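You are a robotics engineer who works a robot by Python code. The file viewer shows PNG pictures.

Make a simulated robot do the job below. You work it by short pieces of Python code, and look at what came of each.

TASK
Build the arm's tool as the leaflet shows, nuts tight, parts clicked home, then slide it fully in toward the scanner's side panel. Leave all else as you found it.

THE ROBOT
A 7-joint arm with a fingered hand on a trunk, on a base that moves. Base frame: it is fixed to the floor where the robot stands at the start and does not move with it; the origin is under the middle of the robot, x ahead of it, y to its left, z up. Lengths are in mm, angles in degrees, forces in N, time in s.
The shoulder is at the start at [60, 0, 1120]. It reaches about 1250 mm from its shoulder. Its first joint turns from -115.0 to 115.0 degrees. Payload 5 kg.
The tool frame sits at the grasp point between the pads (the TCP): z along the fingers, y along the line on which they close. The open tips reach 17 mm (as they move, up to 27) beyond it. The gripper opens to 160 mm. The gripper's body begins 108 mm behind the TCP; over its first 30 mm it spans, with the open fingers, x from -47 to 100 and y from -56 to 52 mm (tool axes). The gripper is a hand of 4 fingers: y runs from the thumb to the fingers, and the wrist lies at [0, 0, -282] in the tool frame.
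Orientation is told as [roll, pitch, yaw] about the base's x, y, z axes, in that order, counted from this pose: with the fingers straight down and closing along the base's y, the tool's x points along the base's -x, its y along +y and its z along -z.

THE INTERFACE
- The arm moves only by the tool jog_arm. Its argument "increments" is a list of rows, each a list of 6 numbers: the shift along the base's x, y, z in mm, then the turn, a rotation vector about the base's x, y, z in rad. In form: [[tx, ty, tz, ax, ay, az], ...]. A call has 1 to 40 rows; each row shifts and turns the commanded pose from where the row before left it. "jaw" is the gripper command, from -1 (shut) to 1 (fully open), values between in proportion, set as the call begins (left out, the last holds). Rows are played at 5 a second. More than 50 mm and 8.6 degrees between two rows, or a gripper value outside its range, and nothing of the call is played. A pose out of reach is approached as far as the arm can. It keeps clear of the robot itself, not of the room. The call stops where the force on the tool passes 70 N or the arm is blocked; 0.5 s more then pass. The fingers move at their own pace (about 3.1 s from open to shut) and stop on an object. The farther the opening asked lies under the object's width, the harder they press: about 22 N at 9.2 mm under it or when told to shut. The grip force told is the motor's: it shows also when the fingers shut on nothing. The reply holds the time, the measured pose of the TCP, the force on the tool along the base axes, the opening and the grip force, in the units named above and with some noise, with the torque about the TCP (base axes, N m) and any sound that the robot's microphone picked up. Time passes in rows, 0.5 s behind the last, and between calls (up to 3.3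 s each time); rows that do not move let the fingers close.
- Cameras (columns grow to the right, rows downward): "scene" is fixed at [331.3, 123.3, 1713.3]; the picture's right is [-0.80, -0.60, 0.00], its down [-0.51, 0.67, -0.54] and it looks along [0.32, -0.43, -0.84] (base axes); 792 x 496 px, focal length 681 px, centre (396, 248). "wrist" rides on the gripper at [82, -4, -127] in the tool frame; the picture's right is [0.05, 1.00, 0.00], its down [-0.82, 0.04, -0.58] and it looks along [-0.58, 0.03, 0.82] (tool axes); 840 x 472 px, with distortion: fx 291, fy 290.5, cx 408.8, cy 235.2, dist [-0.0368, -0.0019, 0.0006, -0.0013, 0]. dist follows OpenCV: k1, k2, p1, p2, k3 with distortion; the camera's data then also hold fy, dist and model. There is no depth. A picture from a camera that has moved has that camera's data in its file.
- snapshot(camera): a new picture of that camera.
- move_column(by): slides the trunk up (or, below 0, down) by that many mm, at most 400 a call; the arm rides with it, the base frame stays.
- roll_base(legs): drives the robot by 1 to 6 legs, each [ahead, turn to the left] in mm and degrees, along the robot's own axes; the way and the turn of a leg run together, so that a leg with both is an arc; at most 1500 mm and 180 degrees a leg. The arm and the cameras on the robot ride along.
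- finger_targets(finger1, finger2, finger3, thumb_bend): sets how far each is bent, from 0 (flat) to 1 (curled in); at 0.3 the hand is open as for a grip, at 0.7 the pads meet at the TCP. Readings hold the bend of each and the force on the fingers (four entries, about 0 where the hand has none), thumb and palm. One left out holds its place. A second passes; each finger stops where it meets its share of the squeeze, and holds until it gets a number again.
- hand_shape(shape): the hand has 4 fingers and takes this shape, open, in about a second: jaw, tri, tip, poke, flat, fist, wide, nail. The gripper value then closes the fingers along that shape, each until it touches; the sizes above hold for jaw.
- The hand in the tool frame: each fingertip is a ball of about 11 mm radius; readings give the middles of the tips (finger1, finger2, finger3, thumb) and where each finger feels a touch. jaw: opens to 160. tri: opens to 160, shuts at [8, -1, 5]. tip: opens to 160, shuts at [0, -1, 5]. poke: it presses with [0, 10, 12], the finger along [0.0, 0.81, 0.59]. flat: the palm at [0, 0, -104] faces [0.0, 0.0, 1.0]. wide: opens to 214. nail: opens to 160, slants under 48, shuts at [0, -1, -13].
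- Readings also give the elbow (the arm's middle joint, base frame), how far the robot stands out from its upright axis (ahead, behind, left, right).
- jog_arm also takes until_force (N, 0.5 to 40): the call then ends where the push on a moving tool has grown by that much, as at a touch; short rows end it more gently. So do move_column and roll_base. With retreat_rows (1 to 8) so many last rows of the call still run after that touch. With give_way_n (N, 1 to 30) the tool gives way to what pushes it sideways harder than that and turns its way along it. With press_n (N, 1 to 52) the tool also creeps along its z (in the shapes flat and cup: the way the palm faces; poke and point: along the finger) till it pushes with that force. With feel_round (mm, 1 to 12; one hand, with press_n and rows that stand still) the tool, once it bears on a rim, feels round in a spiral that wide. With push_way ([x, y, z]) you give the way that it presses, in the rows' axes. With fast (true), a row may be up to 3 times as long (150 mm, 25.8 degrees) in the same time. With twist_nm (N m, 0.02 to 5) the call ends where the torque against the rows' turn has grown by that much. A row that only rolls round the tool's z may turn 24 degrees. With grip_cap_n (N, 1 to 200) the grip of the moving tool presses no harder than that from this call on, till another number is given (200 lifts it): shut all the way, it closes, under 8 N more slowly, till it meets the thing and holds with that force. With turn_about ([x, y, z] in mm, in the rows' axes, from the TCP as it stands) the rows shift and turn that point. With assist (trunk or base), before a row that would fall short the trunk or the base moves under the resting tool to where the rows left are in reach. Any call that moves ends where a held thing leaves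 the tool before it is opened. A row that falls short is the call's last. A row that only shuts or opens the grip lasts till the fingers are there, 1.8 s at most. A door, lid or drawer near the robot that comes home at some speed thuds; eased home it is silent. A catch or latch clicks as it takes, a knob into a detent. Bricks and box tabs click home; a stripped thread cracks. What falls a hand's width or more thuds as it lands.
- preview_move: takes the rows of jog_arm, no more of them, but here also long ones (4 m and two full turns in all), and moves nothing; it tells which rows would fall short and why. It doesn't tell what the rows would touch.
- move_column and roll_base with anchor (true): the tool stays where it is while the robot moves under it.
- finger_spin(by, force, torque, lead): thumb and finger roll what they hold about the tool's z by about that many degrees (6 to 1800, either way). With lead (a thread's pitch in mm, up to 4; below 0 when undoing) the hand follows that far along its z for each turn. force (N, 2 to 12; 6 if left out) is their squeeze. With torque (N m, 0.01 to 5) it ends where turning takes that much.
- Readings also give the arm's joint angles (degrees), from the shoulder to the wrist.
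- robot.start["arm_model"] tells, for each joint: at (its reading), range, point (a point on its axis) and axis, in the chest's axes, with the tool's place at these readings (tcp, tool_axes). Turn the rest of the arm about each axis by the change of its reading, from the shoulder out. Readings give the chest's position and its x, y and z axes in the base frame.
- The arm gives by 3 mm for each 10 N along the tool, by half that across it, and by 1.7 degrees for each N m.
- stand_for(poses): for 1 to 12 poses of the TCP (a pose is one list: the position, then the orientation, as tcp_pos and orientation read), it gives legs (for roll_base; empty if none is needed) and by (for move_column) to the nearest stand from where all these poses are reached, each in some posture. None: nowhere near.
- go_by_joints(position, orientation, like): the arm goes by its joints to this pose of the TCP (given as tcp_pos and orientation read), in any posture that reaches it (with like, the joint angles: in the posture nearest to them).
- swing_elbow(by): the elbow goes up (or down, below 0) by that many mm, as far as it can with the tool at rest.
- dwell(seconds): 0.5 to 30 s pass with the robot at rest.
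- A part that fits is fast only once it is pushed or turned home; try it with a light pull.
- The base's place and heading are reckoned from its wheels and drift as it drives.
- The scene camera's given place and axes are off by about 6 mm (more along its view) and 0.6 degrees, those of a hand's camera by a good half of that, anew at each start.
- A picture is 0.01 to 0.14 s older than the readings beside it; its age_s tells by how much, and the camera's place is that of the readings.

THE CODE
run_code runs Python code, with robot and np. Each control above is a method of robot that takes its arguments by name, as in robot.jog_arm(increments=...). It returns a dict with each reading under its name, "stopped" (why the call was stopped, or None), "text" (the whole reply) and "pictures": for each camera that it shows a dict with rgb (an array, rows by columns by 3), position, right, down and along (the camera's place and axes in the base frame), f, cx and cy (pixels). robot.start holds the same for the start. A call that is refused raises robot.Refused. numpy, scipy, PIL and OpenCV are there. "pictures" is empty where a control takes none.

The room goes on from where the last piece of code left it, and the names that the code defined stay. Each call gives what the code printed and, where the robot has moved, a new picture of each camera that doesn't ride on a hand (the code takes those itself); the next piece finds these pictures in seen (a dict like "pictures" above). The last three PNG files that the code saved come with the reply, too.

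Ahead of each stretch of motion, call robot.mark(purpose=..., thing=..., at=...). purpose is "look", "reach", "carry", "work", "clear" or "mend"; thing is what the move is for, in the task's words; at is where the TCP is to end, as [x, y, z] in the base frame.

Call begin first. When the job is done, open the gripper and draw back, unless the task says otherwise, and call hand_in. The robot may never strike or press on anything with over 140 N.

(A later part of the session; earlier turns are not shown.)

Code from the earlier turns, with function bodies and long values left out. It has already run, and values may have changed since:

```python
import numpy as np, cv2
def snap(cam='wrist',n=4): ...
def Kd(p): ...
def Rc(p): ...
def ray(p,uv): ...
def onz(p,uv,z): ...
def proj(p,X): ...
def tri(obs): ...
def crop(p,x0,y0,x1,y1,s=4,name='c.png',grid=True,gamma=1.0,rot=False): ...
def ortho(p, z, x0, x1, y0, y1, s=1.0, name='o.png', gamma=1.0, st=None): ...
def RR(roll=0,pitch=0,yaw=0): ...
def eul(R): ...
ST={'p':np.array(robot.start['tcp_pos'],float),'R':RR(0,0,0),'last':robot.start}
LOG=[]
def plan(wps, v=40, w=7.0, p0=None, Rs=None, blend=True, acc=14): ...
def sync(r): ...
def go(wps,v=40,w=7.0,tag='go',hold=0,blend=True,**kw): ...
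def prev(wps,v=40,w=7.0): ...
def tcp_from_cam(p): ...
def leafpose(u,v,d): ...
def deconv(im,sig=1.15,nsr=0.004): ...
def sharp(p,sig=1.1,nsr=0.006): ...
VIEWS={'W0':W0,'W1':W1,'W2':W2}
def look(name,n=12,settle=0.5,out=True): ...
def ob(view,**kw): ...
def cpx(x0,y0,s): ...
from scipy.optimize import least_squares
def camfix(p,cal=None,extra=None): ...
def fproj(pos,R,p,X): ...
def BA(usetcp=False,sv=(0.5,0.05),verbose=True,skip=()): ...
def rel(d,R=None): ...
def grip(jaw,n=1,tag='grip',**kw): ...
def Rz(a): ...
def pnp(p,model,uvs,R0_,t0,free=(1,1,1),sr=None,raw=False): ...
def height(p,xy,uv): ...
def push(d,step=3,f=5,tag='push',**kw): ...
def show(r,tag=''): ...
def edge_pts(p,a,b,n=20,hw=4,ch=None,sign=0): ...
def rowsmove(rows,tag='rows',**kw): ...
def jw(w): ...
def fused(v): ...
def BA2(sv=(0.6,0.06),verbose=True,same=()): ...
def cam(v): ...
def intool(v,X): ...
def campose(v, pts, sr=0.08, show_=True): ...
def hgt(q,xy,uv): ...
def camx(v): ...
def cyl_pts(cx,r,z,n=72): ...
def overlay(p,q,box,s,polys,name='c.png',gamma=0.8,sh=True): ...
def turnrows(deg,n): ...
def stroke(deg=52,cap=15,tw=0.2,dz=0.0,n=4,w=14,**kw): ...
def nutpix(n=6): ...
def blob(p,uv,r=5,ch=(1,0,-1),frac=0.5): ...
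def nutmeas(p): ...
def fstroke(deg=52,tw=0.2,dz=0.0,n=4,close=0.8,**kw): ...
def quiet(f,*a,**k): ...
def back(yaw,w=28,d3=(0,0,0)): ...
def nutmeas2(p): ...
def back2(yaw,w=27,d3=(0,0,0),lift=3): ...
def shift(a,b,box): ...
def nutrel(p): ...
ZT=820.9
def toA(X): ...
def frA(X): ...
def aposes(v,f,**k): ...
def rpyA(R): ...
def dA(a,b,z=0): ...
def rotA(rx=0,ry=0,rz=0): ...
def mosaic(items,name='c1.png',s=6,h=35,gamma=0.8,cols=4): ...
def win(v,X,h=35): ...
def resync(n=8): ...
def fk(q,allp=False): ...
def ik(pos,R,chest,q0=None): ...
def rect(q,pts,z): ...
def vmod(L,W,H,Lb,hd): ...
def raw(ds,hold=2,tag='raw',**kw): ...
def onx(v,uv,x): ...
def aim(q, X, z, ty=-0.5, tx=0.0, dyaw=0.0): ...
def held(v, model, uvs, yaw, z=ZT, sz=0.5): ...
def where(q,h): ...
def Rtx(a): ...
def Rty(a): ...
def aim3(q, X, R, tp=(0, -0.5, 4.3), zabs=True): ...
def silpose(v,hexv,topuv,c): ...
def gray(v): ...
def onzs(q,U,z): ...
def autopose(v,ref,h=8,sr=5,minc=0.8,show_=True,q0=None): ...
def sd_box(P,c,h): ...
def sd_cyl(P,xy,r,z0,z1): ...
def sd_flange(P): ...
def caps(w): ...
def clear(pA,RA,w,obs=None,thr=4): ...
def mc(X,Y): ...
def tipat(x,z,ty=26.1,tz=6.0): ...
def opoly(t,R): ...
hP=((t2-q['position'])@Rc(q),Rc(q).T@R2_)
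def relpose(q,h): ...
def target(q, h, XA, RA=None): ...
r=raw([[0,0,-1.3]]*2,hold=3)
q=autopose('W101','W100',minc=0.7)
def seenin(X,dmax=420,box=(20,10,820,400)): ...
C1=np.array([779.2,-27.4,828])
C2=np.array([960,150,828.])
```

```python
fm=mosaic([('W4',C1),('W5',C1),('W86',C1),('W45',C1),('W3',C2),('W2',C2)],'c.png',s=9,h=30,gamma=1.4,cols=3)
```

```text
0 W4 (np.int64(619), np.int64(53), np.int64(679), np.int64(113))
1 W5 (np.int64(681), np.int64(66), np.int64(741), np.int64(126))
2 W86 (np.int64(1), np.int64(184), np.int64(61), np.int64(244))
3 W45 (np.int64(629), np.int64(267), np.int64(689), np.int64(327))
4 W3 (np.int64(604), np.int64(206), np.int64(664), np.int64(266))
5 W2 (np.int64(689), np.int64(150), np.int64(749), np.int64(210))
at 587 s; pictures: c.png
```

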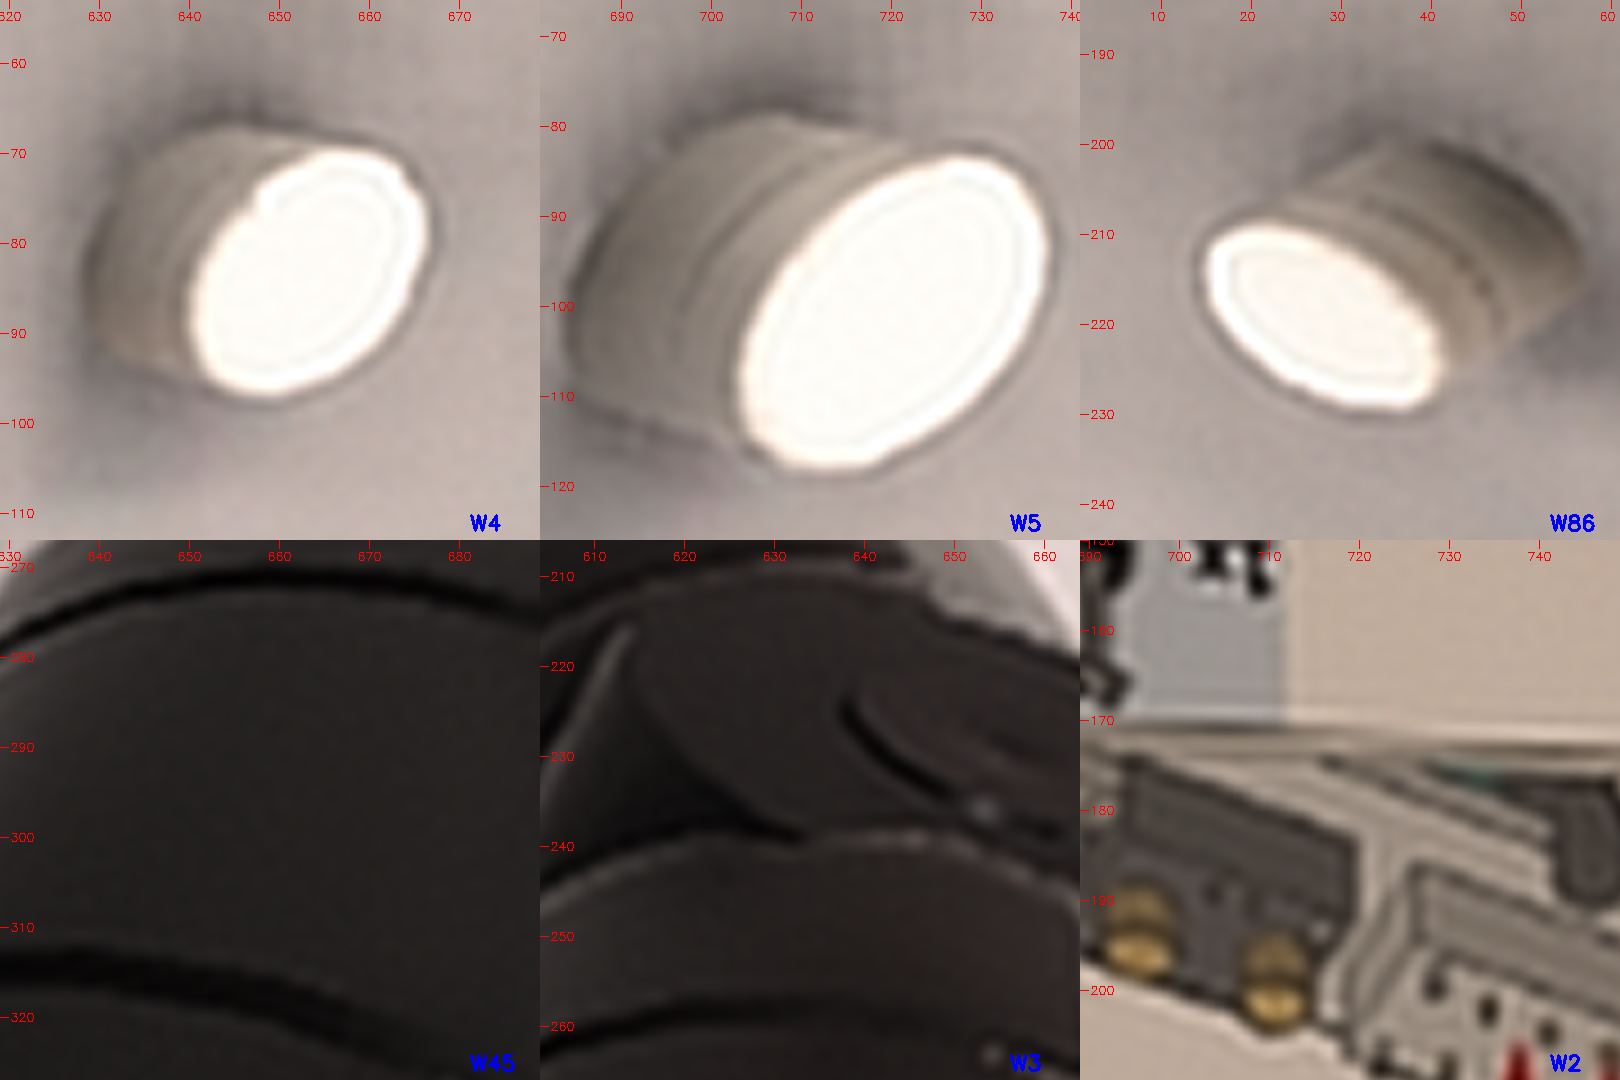

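```python
def circ(q,uvs,z,r=None):
    P=np.array([onz(q,u,z)[:2] for u in uvs])
    if r is None:
        s=least_squares(lambda x:np.linalg.norm(P-x[:2],axis=1)-x[2],np.r_[P.mean(0),8]);return s.x,np.abs(s.fun).max()
    s=least_squares(lambda x:np.linalg.norm(P-x[:2],axis=1)-r,P.mean(0)+0.1);return s.x,np.abs(s.fun).max()
top5=[fm(*u) for u in [(738,390),(760,305),(830,215),(900,170),(970,155),(1030,195),(1050,260),(1020,345),(950,425),(860,467),(790,463),(750,435)]]
bot5=[fm(*u) for u in [(563,340),(575,280),(620,200),(690,135),(770,110),(580,392)]]
top86=[fm(*u) for u in [(1203,262),(1240,228),(1300,232),(1380,275),(1435,335),(1442,380),(1400,408),(1330,398),(1260,358),(1215,305)]]
bot86=[fm(*u) for u in [(1420,140),(1480,155),(1540,198),(1582,260),(1575,290)]]
for z in (12,13,14,15,16): print(z,circ(cam('W5'),top5,ZT+z),circ(cam('W86'),top86,ZT+z))
print(circ(cam('W5'),bot5,ZT),circ(cam('W86'),bot86,ZT))
# scene camera position of both caps
s=snap('scene',16);VIEWS['S1']=s
crop(sharp(s,0.8),0,345,50,405,12,'c.png')
crop(sharp(s,0.8),170,330,230,390,12,'c1.png')
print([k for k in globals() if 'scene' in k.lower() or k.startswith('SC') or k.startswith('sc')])
```

```text
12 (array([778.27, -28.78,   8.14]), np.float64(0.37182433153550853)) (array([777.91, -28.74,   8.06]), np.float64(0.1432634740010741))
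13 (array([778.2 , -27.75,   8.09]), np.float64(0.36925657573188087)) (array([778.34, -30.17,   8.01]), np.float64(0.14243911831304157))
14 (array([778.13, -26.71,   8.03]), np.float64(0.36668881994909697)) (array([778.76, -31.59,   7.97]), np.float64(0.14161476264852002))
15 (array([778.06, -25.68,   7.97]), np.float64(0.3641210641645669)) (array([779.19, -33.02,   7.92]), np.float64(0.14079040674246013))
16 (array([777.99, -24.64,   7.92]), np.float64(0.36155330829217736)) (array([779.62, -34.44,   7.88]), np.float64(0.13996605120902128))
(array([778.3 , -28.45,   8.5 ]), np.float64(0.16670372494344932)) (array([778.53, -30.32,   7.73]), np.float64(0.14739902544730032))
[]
at 587 s; pictures: c.png, c1.png
```

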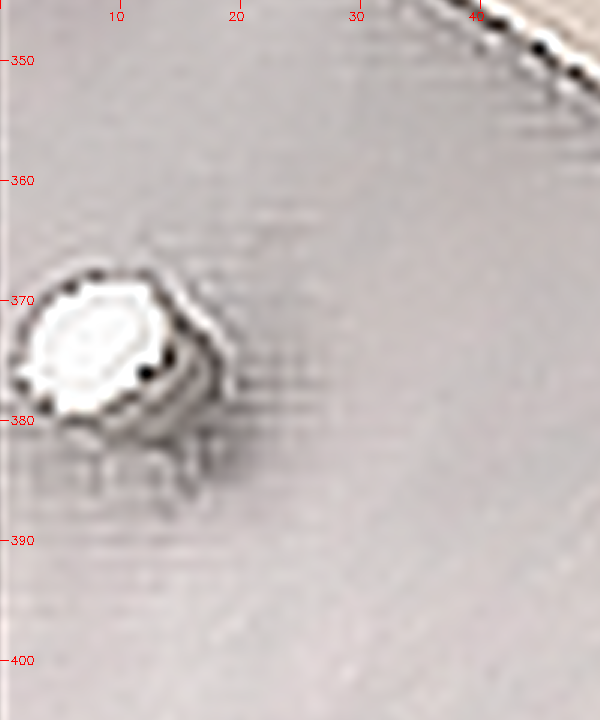

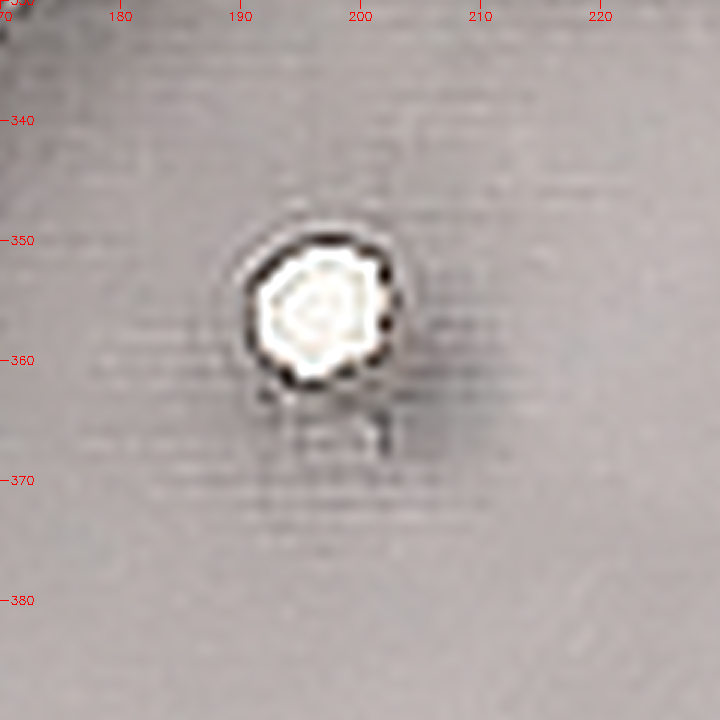

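```python
def toolpt(v,uv,x):
    q=cam(v);o,d=ray(q,uv);o=(o-q['T'])@q['TR'];d=d@q['TR'];return o+d*(x-o[0])/d[0]
crop(sharp(VIEWS['W98']),160,190,420,330,6,'c.png',gamma=0.55)
crop(sharp(VIEWS['W98']),400,150,720,330,5,'c1.png',gamma=0.55)
```

```text
at 587 s; pictures: c.png, c1.png
```

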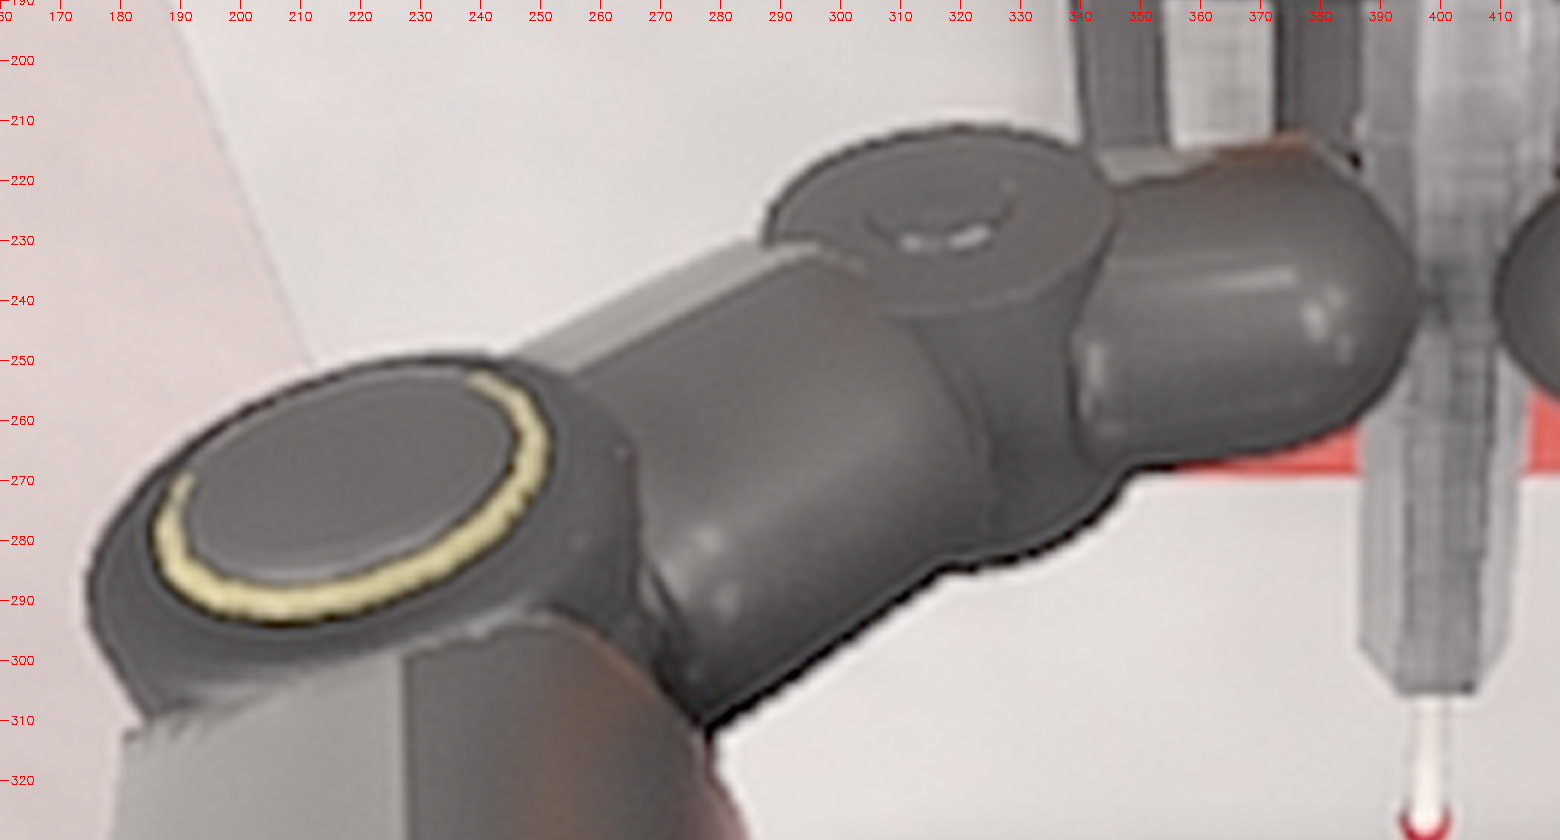

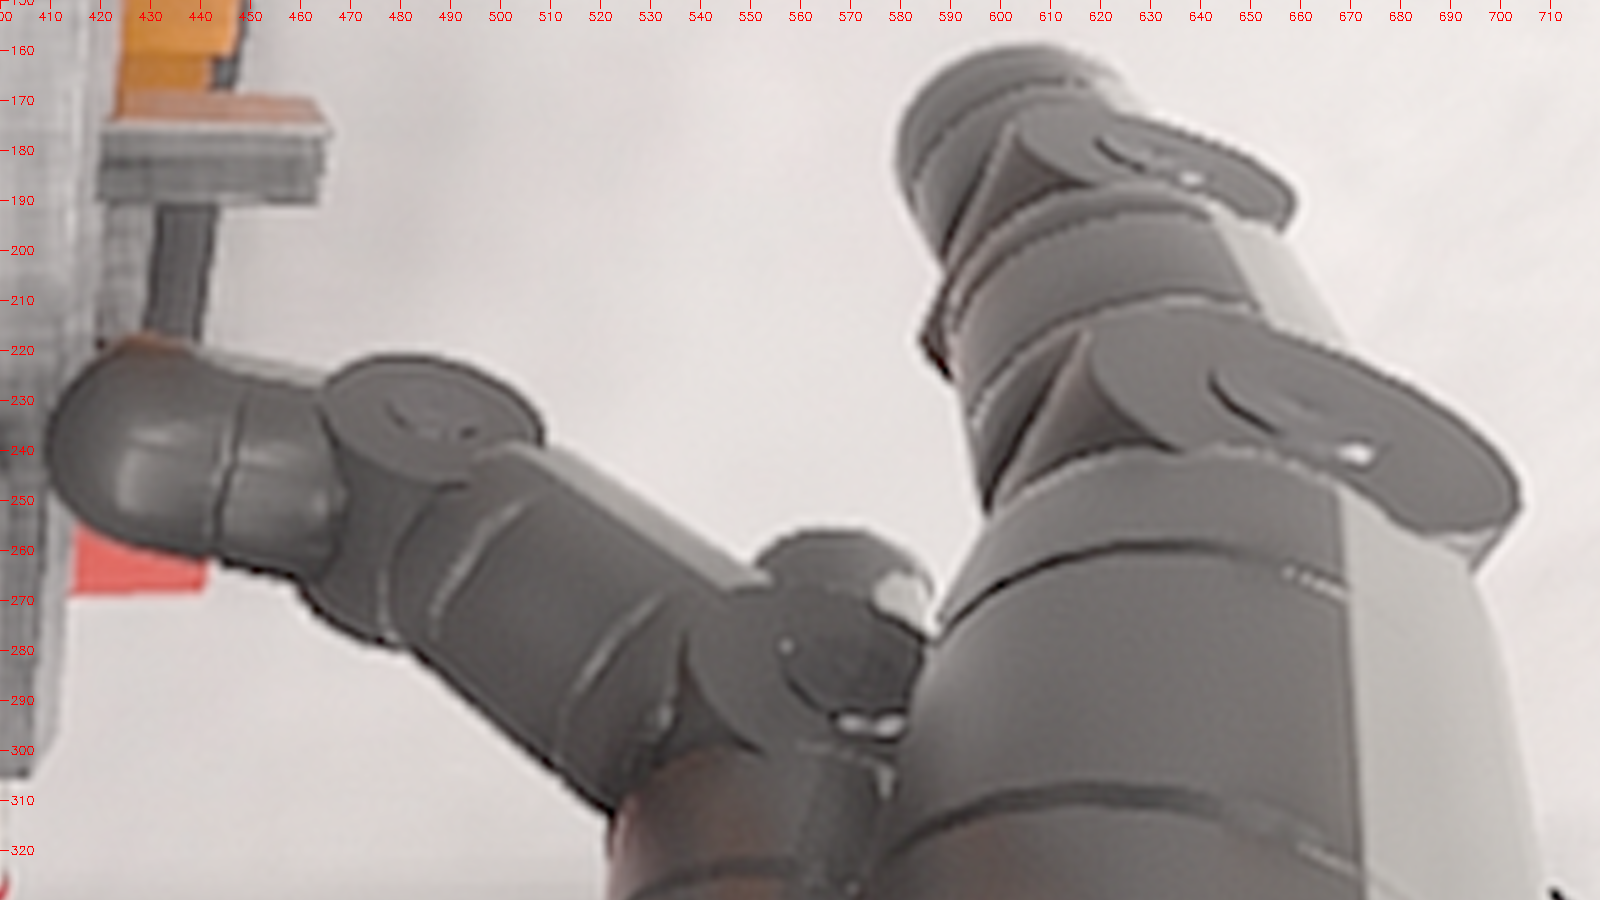

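```python
q=cam('W98')
def tproj(q,P): return proj(q,np.atleast_2d(P)@q['TR'].T+q['T'])
def hubfit(cen,top,bot,farbot,y0,z0):
    th=np.linspace(0,2*np.pi,73)
    def f(x):
        y,z,r,h=x
        N=tproj(q,np.c_[h+0*th,y+r*np.cos(th),z+r*np.sin(th)]);F=tproj(q,np.c_[-h+0*th,y+r*np.cos(th),z+r*np.sin(th)])
        return np.r_[(N[:,0].min()+N[:,0].max())/2-cen,N[:,1].min()-top,N[:,1].max()-bot,F[:,1].max()-farbot]
    s=least_squares(f,[y0,z0,11,11]);return s.x
print('thumb DIP',hubfit(316.7,210.5,242.8,285.2,-40,-18))
print('finger DIP',hubfit(486.7,221,247.2,280,35,-18))
print('thumb PIP',toolpt('W98',(219,269.5),16),'finger PIP',toolpt('W98',(568,283),12))
print('idle1 DIP',toolpt('W98',(629,183),41),'PIP',toolpt('W98',(660,232),42))
for n,u in dict(tl=(396.5,240),fl=(409,239)).items(): print(n,toolpt('W98',u,0))
```

```text
thumb DIP [-40.28 -21.02  12.71  12.12]
finger DIP [ 36.08 -17.78  10.41   9.86]
thumb PIP [ 16.   -64.1  -55.63] finger PIP [ 12.    59.34 -50.84]
idle1 DIP [ 41.    86.5  -22.86] PIP [ 42.    72.2  -59.51]
tl [  0.    -5.36 -12.9 ]
fl [  0.     0.76 -11.61]
at 587 s; pictures: none, as the robot has not moved
```

```python
robot.mark(purpose='clear',thing='probe',at=[float(x) for x in ST['p']+[0,0,45]])
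r=raw([[0,0.5,1.2]],hold=0)
r=grip(jw(32),n=1)
p0=ST['p'].copy()
r=go([(p0+[0,0,40],None)],v=16)
C1=np.array([778.3,-29.0,ZT])
R5=RR(2.5,0,-205)
robot.mark(purpose='reach',thing='white cap',at=[778.3,-29.0,820.0])
r=go([(p0+[30,30,65],RR(4,1,-95)),(np.array([700,-300,965]),RR(3,0,-160)),(C1+[-14,-14,85],RR(2.5,0,-202)),(C1+[1.5,0.5,42],R5)],v=40,w=7.5,jaw=jw(27),hold=1)
look('W102')
```

```text
raw t 587.6 pos [569.9, -604.4, 895.1] ori [5.1, 1.3, -85.0] F [-0.5, 1.6, 0.7] T [-0.05, -0.01, -0.01] w 2.6 g 14.0
   >> touch: [-, [3.0, 3.2, -3.9], -, [3.2, -8.4, -4.5]]
grip t 589.5 pos [569.9, -604.9, 894.5] ori [5.1, 1.4, -85.0] F [-0.5, -0.2, 0.2] T [0.0, -0.04, -0.02] w 32.7 g 0.0
   >> mean force: [-0.01, 0.18, 0.53]
   tips [[30.4, 122.4, -11.6], [-0.7, 26.7, -10.9], [-30.1, 121.8, -11.7], [-0.5, -29.2, -14.3]] ff [0.0, 0.1, 0.0, 0.0, 0.0, 0.0]
go t 590.6 pos [570.9, -602.4, 933.8] ori [5.1, 1.4, -85.0] F [-0.3, 0.1, 0.3] T [0.01, -0.01, 0.03] w 32.4 g 0.1
   err [-0.87  1.55 -2.44] q [49.2, 46.6, -0.7, 76.9, 6.6, 54.9, -58.5]
go t 595.3 pos [777.9, -27.1, 858.9] ori [2.8, -0.1, 154.9] F [0.8, -0.4, -0.4] T [0.01, 0.02, 0.0] w 27.0 g 0.1
   err [-1.9  1.4 -4. ] q [-18.1, 50.5, -29.4, 87.3, 26.0, 50.3, 95.8]
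W102 tcp [777.5, -26.9, 859.4] [2.7, -0.1, 154.9] camtcp [776.88 -28.36 859.46] [  2.78   0.05 154.76] w 27.0 F [0.1, -0.2, -0.2]
at 596 s; pictures: scene, w.png
```

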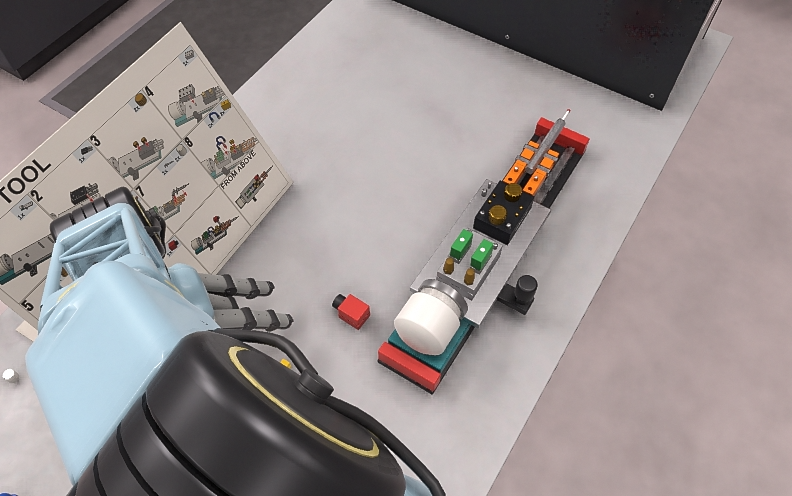

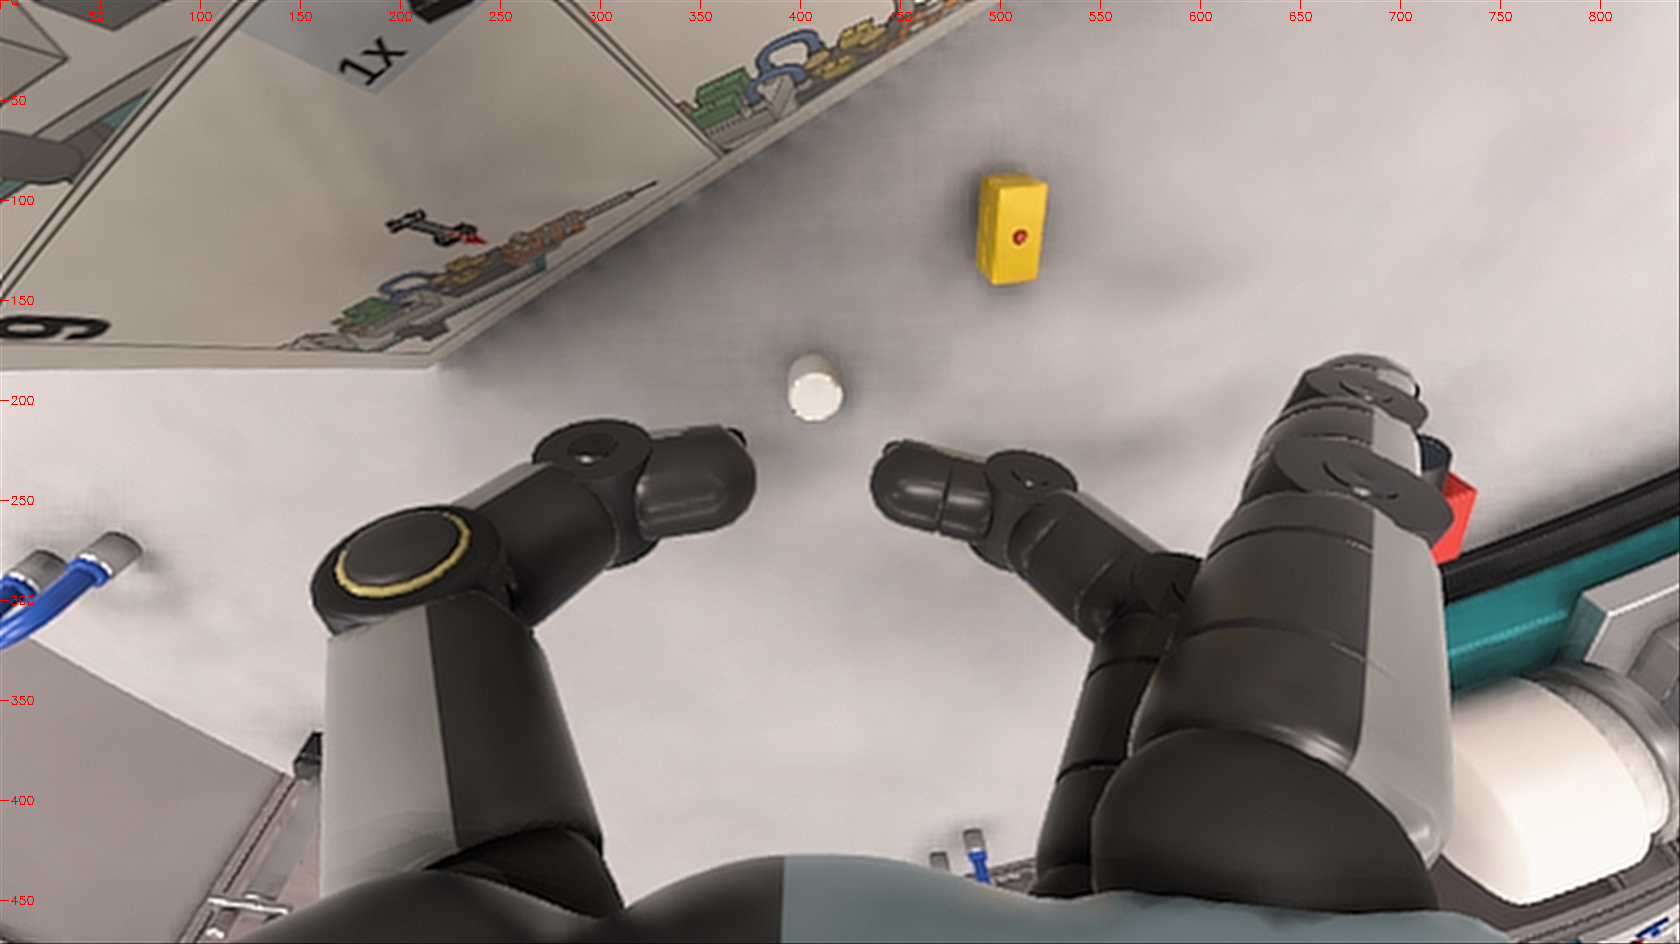

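```python
crop(sharp(VIEWS['W102']),380,165,440,225,14,'c.png',gamma=1.3)
crop(sharp(VIEWS['W102']),470,75,540,155,12,'c1.png',gamma=1.0)
crop(sharp(VIEWS['W102']),170,0,480,200,5,'c2.png',gamma=0.8,grid=False,rot=True)
q=cam('W102');print(q['T'],eul(q['TR']))
```

```text
[777.22 -27.56 859.53] [  2.75  -0.01 154.82]
at 596 s; pictures: c.png, c1.png, c2.png
```

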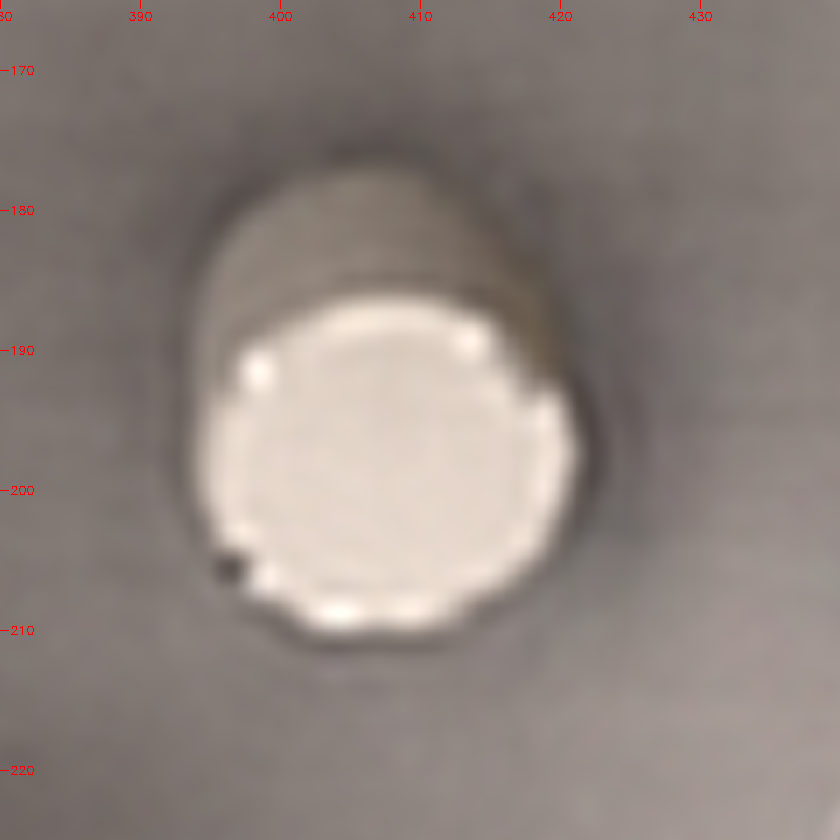

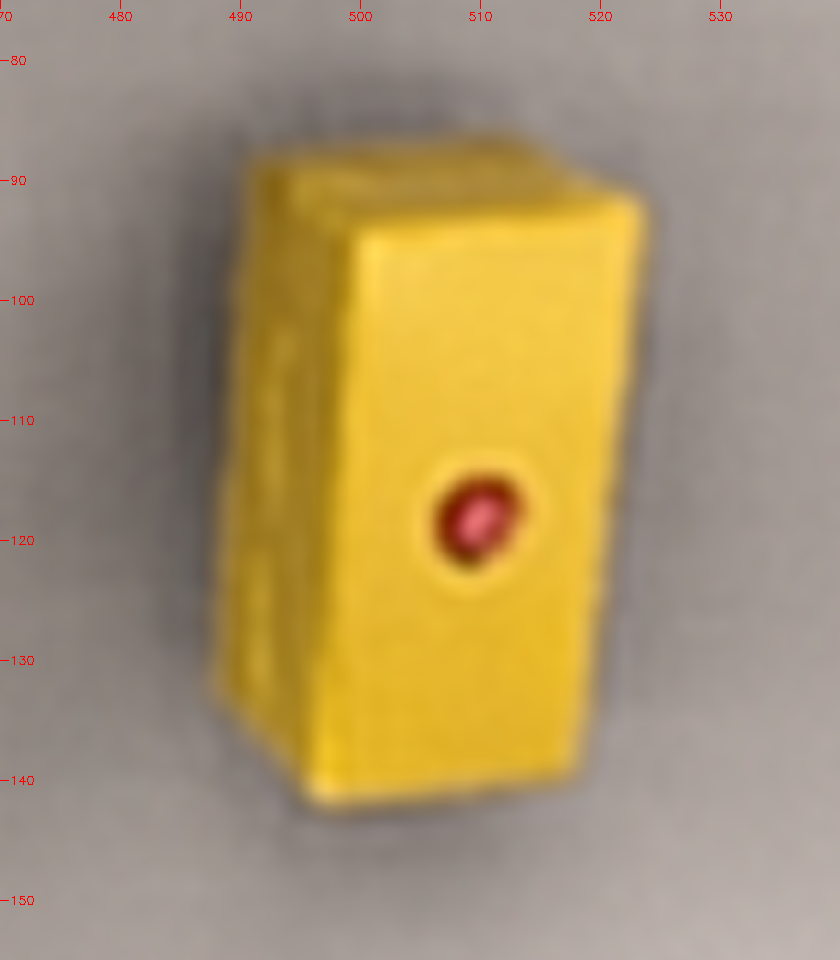

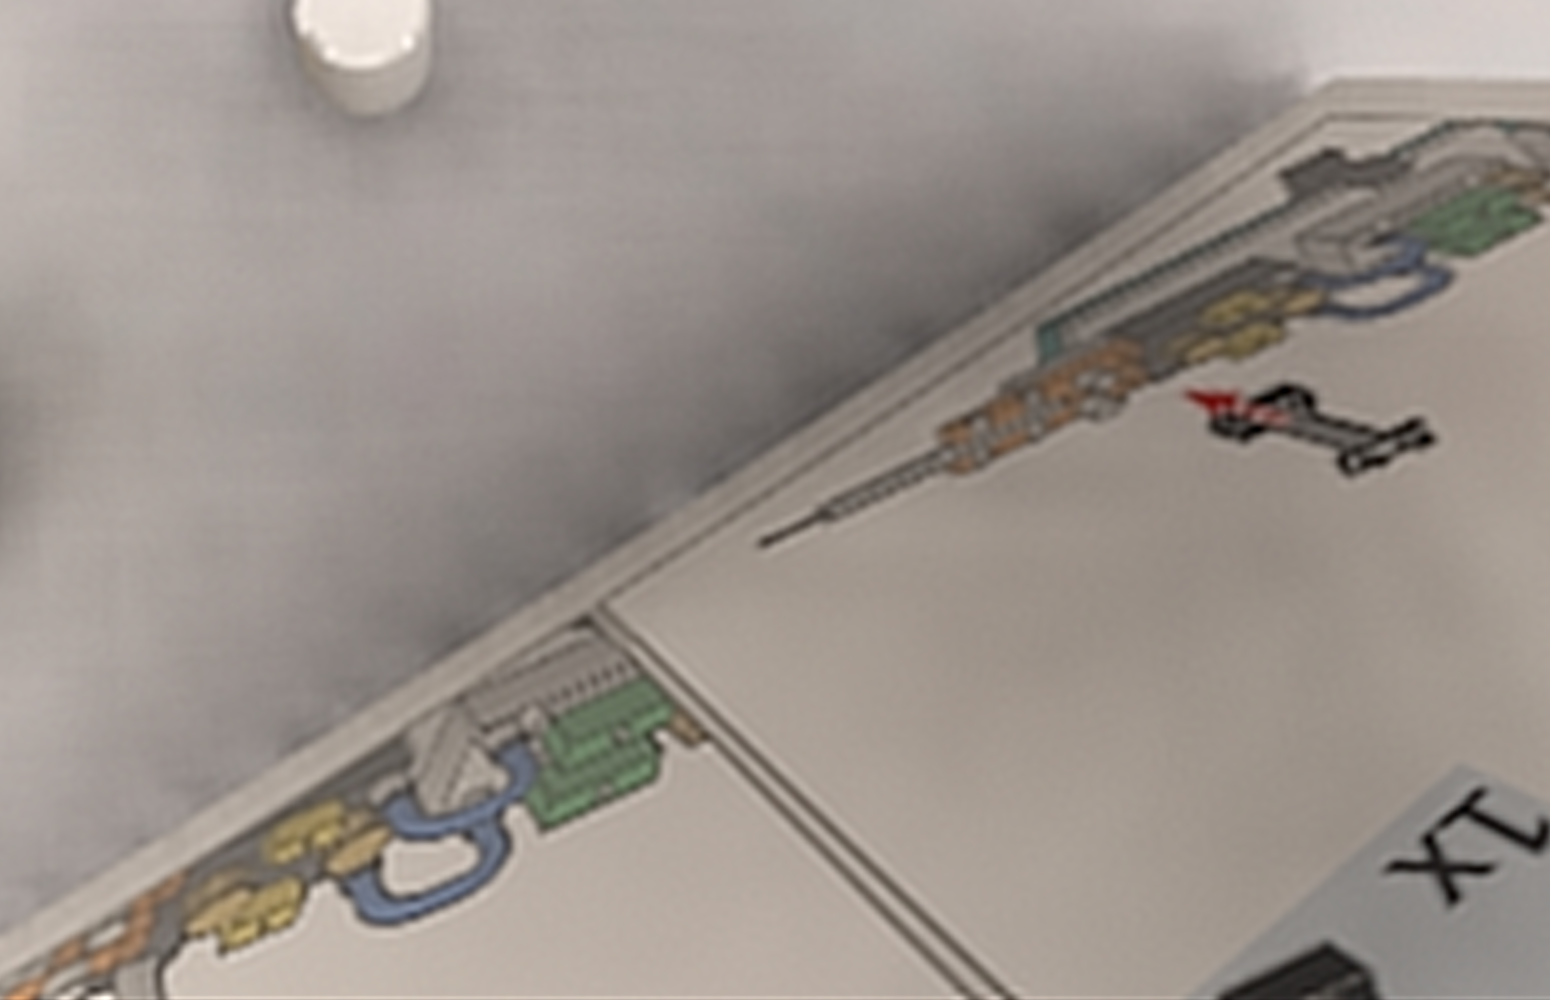

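```python
c=cpx(380,165,14)
top=[c(*u) for u in [(196,460),(215,530),(300,622),(380,634),(470,612),(545,548),(578,455),(555,385),(490,320),(395,293),(310,312),(240,358)]]
bot=[c(*u) for u in [(370,163),(290,182),(230,230),(450,190),(510,250)]]
for z in (12,12.5,13,14): print(z,circ(q,top,ZT+z))
print('bot',circ(q,bot,ZT,8.0))
c=cpx(470,75,12)
Pt=rect(q,[c(355,228),c(645,197),c(578,778),c(305,808)],ZT+16)
print(Pt)
print(hgt(q,Pt[0],c(248,158)),hgt(q,Pt[1],c(515,132)),hgt(q,Pt[3],c(212,690)))
print('leaflet corner',onz(q,(215,184),ZT),onz(q,(480,3),ZT))
```

```text
12 (array([778.5 , -29.17,   8.13]), np.float64(0.28046912774337507))
12.5 (array([778.76, -29.25,   8.11]), np.float64(0.27955562506464204))
13 (array([779.02, -29.34,   8.08]), np.float64(0.2786421224984341))
14 (array([779.54, -29.51,   8.03]), np.float64(0.2768151171788311))
bot (array([779.11, -28.67]), np.float64(0.28147513391228784))
  centre [802.84 -94.27 836.9 ] sides [11.7 23.6 12.1 23.6] head 162.81
[[ 815.76  -92.13  836.9 ]
 [ 812.5  -103.4   836.9 ]
 [ 789.88  -96.58  836.9 ]
 [ 793.22  -84.98  836.9 ]]
(np.float64(820.9884152869887), np.float64(0.1274354288698989)) (np.float64(821.3060489413318), np.float64(0.05671486834183413)) (np.float64(820.341911393594), np.float64(0.3929500048565348))
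leaflet corner [829.04  77.2  820.9 ] [853.24 -96.29 820.9 ]
at 596 s; pictures: none, as the robot has not moved
```

```python
X=np.array([778.9,-29.0,ZT+12.6])
pg=aim3(q,X,R5,(0,-2.0,-13));print(pg)
r=go([(pg+[0,0,10],R5),(pg,R5)],v=12,hold=2)
print(r['fingertips'],r['finger forces'])
look('W103',out=False,settle=0)
crop(sharp(VIEWS['W103']),350,190,470,280,10,'c.png',gamma=1.0)
q=cam('W103');print(q['T'])
```

```text
[780.4  -32.27 823.97]
go t 597.1 pos [779.2, -31.3, 820.9] ori [2.8, -0.1, 154.9] F [0.6, 0.5, 0.6] T [-0.02, 0.0, 0.01] w 27.1 g 0.1
   >> mean force: [0.2, 0.4, -0.21]
   err [-1.2   0.97 -3.07] q [-16.9, 53.5, -28.0, 87.0, 27.2, 47.7, 94.8]
[[30.0, 122.2, -12.3], [-0.1, 24.0, -12.2], [-30.0, 124.8, -15.7], [-0.7, -27.1, -13.8]] [0.1, 0.0, 0.0, 0.1, 0.0, 0.0]
W103 tcp [779.2, -31.3, 820.9] [2.8, -0.1, 154.9] camtcp [777.8  -33.26 820.91] [  2.8    0.02 154.75] w 27.1 F [0.6, 0.5, 0.6]
[778.57 -32.18 821.02]
at 597 s; pictures: scene, c.png
```

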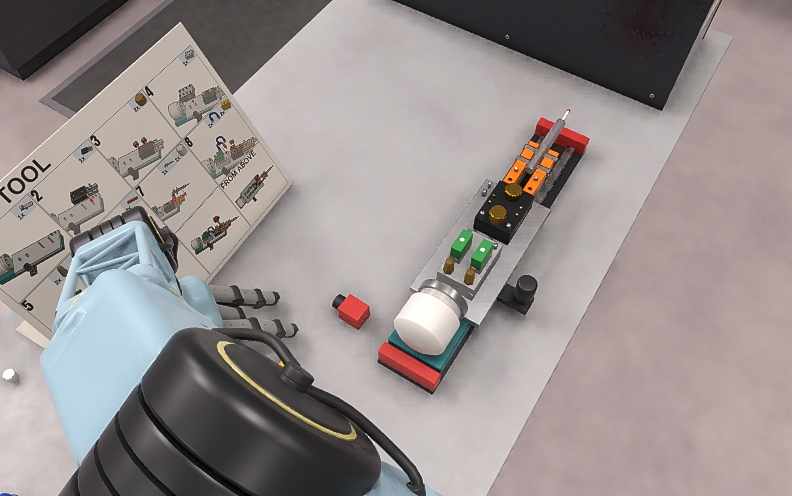

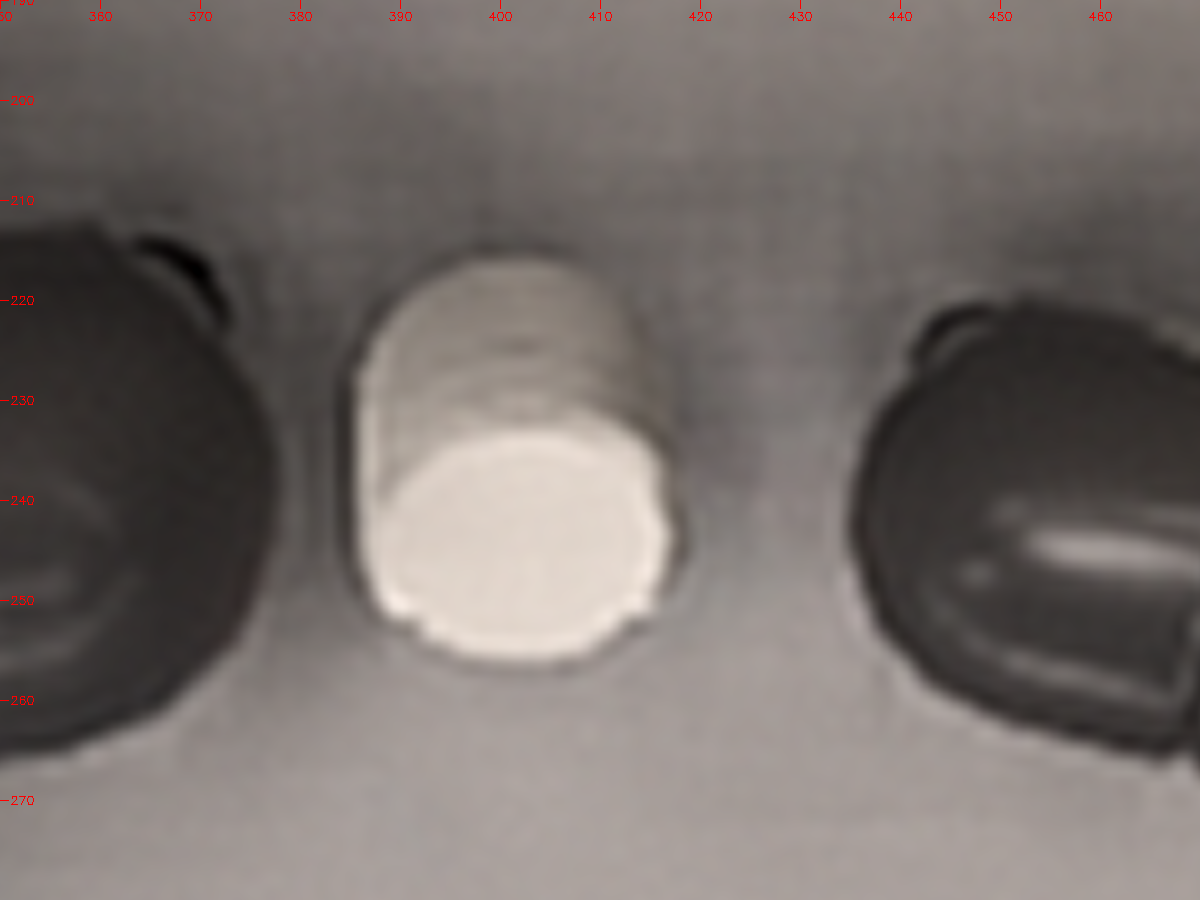

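```python
c=cpx(350,190,10)
top=[c(*u) for u in [(360,530),(380,605),(450,645),(520,660),(600,640),(655,595),(672,535),(655,470),(600,437),(530,428),(450,442),(390,480)]]
bot=[c(*u) for u in [(520,253),(450,270),(390,320),(590,280),(635,335)]]
for z in (12,13,14):
    x,_=circ(q,top,ZT+z);print(z,x,(np.r_[x[:2],ZT+z]-q['T'])@q['TR'])
x,_=circ(q,bot,ZT,8.0);print(x,(np.r_[x[:2],ZT]-q['T'])@q['TR'])
print(tproj(q,[[0,24,-12.2],[0,-27,-13.8]]))
```

```text
12 [776.91 -27.9    7.59] [ -3.33  -2.58 -12.02]
13 [777.63 -28.18   7.53] [ -2.56  -2.59 -13.02]
14 [778.35 -28.46   7.46] [ -1.79  -2.59 -14.02]
[778.21 -28.03] [-2.09 -3.6  -0.05]
[[455.9  241.85]
 [351.85 239.07]]
at 597 s; pictures: none, as the robot has not moved
```

```python
d=q['TR']@np.array([-1.7,-1.0,0]);d[2]=-0.5
r=raw([d],hold=0)
r=grip(-1,n=2,grip_cap_n=12)
look('W104',out=False,settle=0)
crop(sharp(VIEWS['W104']),350,190,470,280,10,'c.png',gamma=1.0)
q=cam('W104');print(q['T'])
```

```text
raw t 597.6 pos [778.5, -28.2, 820.2] ori [2.7, -0.1, 154.9] F [-0.8, -0.1, 0.1] T [0.02, -0.02, -0.02] w 27.1 g 0.1
grip t 599.3 pos [778.5, -31.3, 821.9] ori [2.9, 0.0, 154.8] F [-1.2, -1.7, 2.0] T [-0.2, 0.06, 0.02] w 10.6 g 12.0
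   >> mean force: [0.27, -0.05, 0.35] | touch: [[29.5, 107.8, 7.1], [0.2, 6.0, -13.0], [-29.3, 107.5, 6.7], [-0.2, -10.1, -14.1]]
   tips [[30.4, 109.3, -3.2], [0.3, 13.3, -12.6], [-30.5, 109.2, -3.3], [-0.5, -20.4, -14.8]] ff [1.3, 9.2, 0.7, 0.0, 9.1, 0.1]
W104 tcp [778.5, -31.3, 821.9] [2.9, 0.0, 154.8] camtcp [776.6  -32.19 820.26] [  2.95   0.07 154.68] w 10.6 F [-1.2, -1.7, 2.0]
[777.64 -31.7  821.77]
at 599 s; pictures: scene, c.png
```

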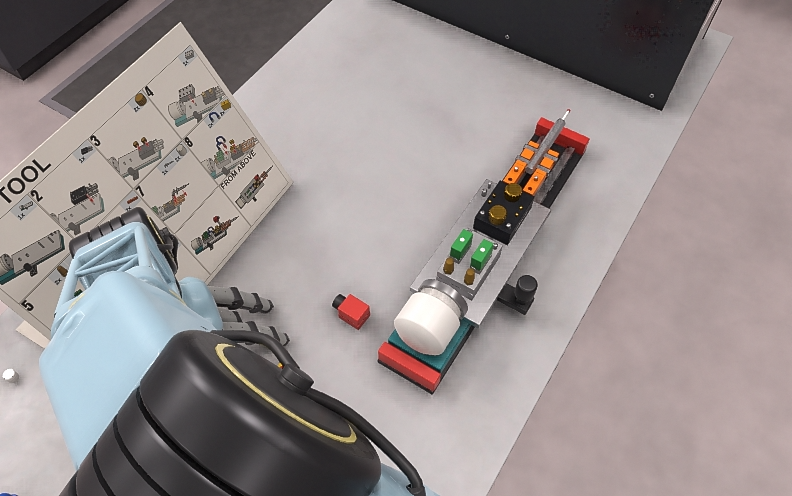

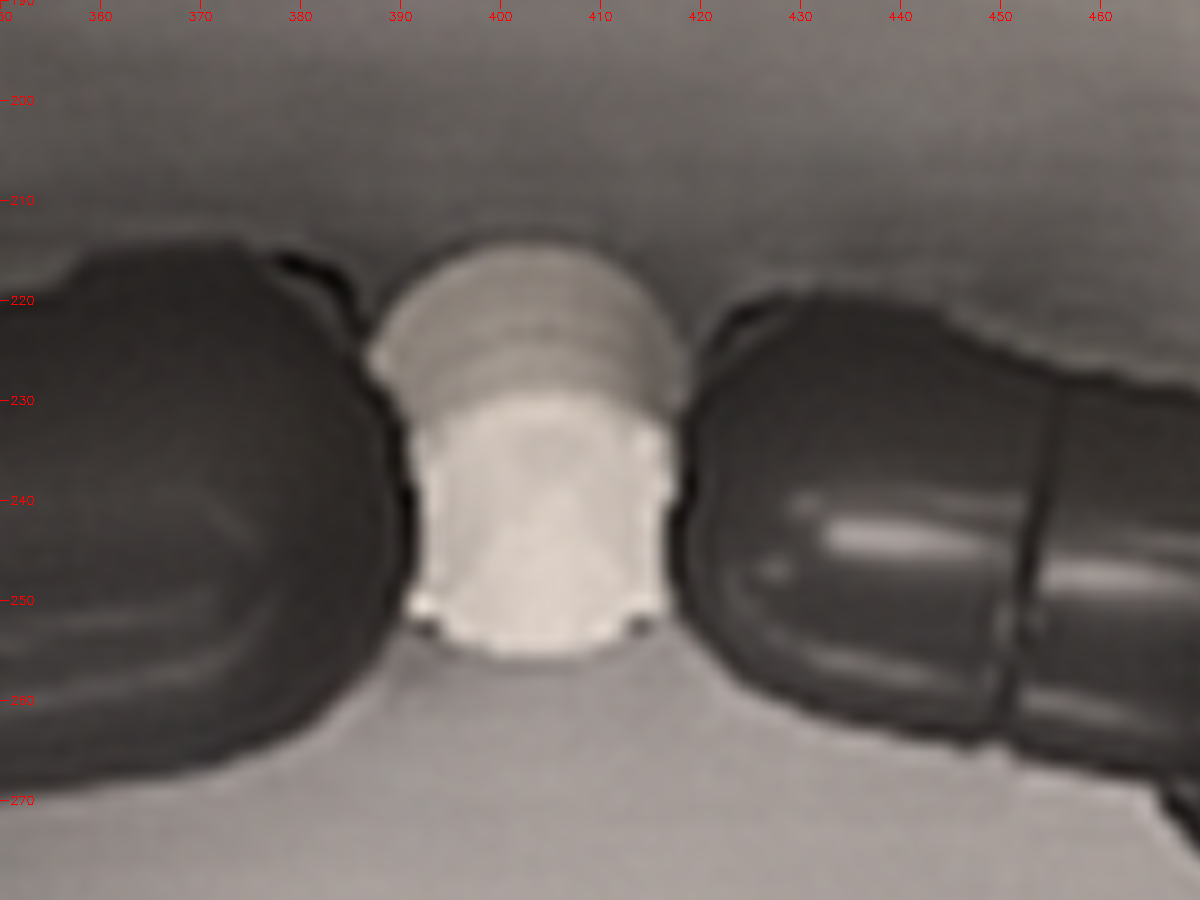

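```python
c=cpx(350,190,10)
tr=toolpt('W104',c(543,393),8);tf=toolpt('W104',c(545,660),-8);br=toolpt('W104',c(535,241),8)
print(tr,tf,br)
top=[c(*u) for u in [(425,610),(480,648),(545,660),(610,642),(655,610),(640,425),(600,402),(543,393),(480,405),(435,432)]]
bot=[c(*u) for u in [(535,241),(470,254),(410,298),(372,355),(600,256),(655,302),(688,360)]]
def tcirc(q,uvs,z,r=None):
    o=(q['position']-q['T'])@q['TR'];P=[]
    for u in uvs:
        d=ray(q,u)[1]@q['TR'];P.append((o+d*(z-o[2])/d[2])[:2])
    P=np.array(P)
    if r is None: s=least_squares(lambda x:np.linalg.norm(P-x[:2],axis=1)-x[2],np.r_[P.mean(0),8])
    else: s=least_squares(lambda x:np.linalg.norm(P-x[:2],axis=1)-r,P.mean(0)-[3,0])
    return np.round(s.x,2)
for z in (-13,-14,-15): print(z,tcirc(q,top,z),z+13,tcirc(q,bot,z+13,8.0))
tt=np.array([[t for t in l['touch']][1]+l['touch'][3] for n,l in LOG[-1:]]);print(tt)
```

```text
[  8.    -1.85 -14.98] [ -8.    -1.04 -15.24] [ 8.   -2.5  -1.44]
-13 [-1.53 -1.58  7.99] 0 [-1.01 -2.35]
-14 [-0.77 -1.59  7.92] -1 [-0.41 -2.35]
-15 [-0.01 -1.61  7.85] -2 [ 0.19 -2.36]
[[  0.2   6.  -13.   -0.2 -10.1 -14.1]]
at 599 s; pictures: none, as the robot has not moved
```

```python
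tpC=np.array([0.1,-2.35,-1.7])
R6=RR(2.7,0,-119.4)
off=ST['p']-q['T'];print(off)
ph=frA([69.85,16.3,57])-R6@tpC+[1.2,0.3,2.8]
robot.mark(purpose='carry',thing='white cap',at=[float(x) for x in ph-[0,0,30]])
p0=ST['p'].copy()
r=go([(p0+[0,0,25],None),(p0+[-25,-40,100],RR(2.6,0,-198)),(np.array([660,-400,962]),RR(2.7,0,-135)),(ph+[5,6,16],R6),(ph,R6)],v=40,w=7,hold=1)
look('W105')
```

```text
[1.64 1.06 1.7 ]
go t 603.6 pos [579.2, -521.6, 930.8] ori [3.0, 0.1, -119.8] F [-0.1, -0.3, 0.2] T [0.02, 0.01, -0.01] w 10.5 g 12.2
   >> touch: [-, [-0.8, 5.1, -13.3], -, [-0.5, -10.1, -14.4]]
   err [-0.75  0.25 -0.36] q [36.7, 41.2, -10.1, 88.3, 10.1, 48.4, -21.1]
W105 tcp [579.1, -521.4, 931.1] [3.0, 0.2, -119.9] camtcp [ 580.9  -522.88  929.94] [   3.13    0.18 -119.85] w 10.5 F [0.8, -0.1, 0.3]
at 604 s; pictures: scene, w.png
```

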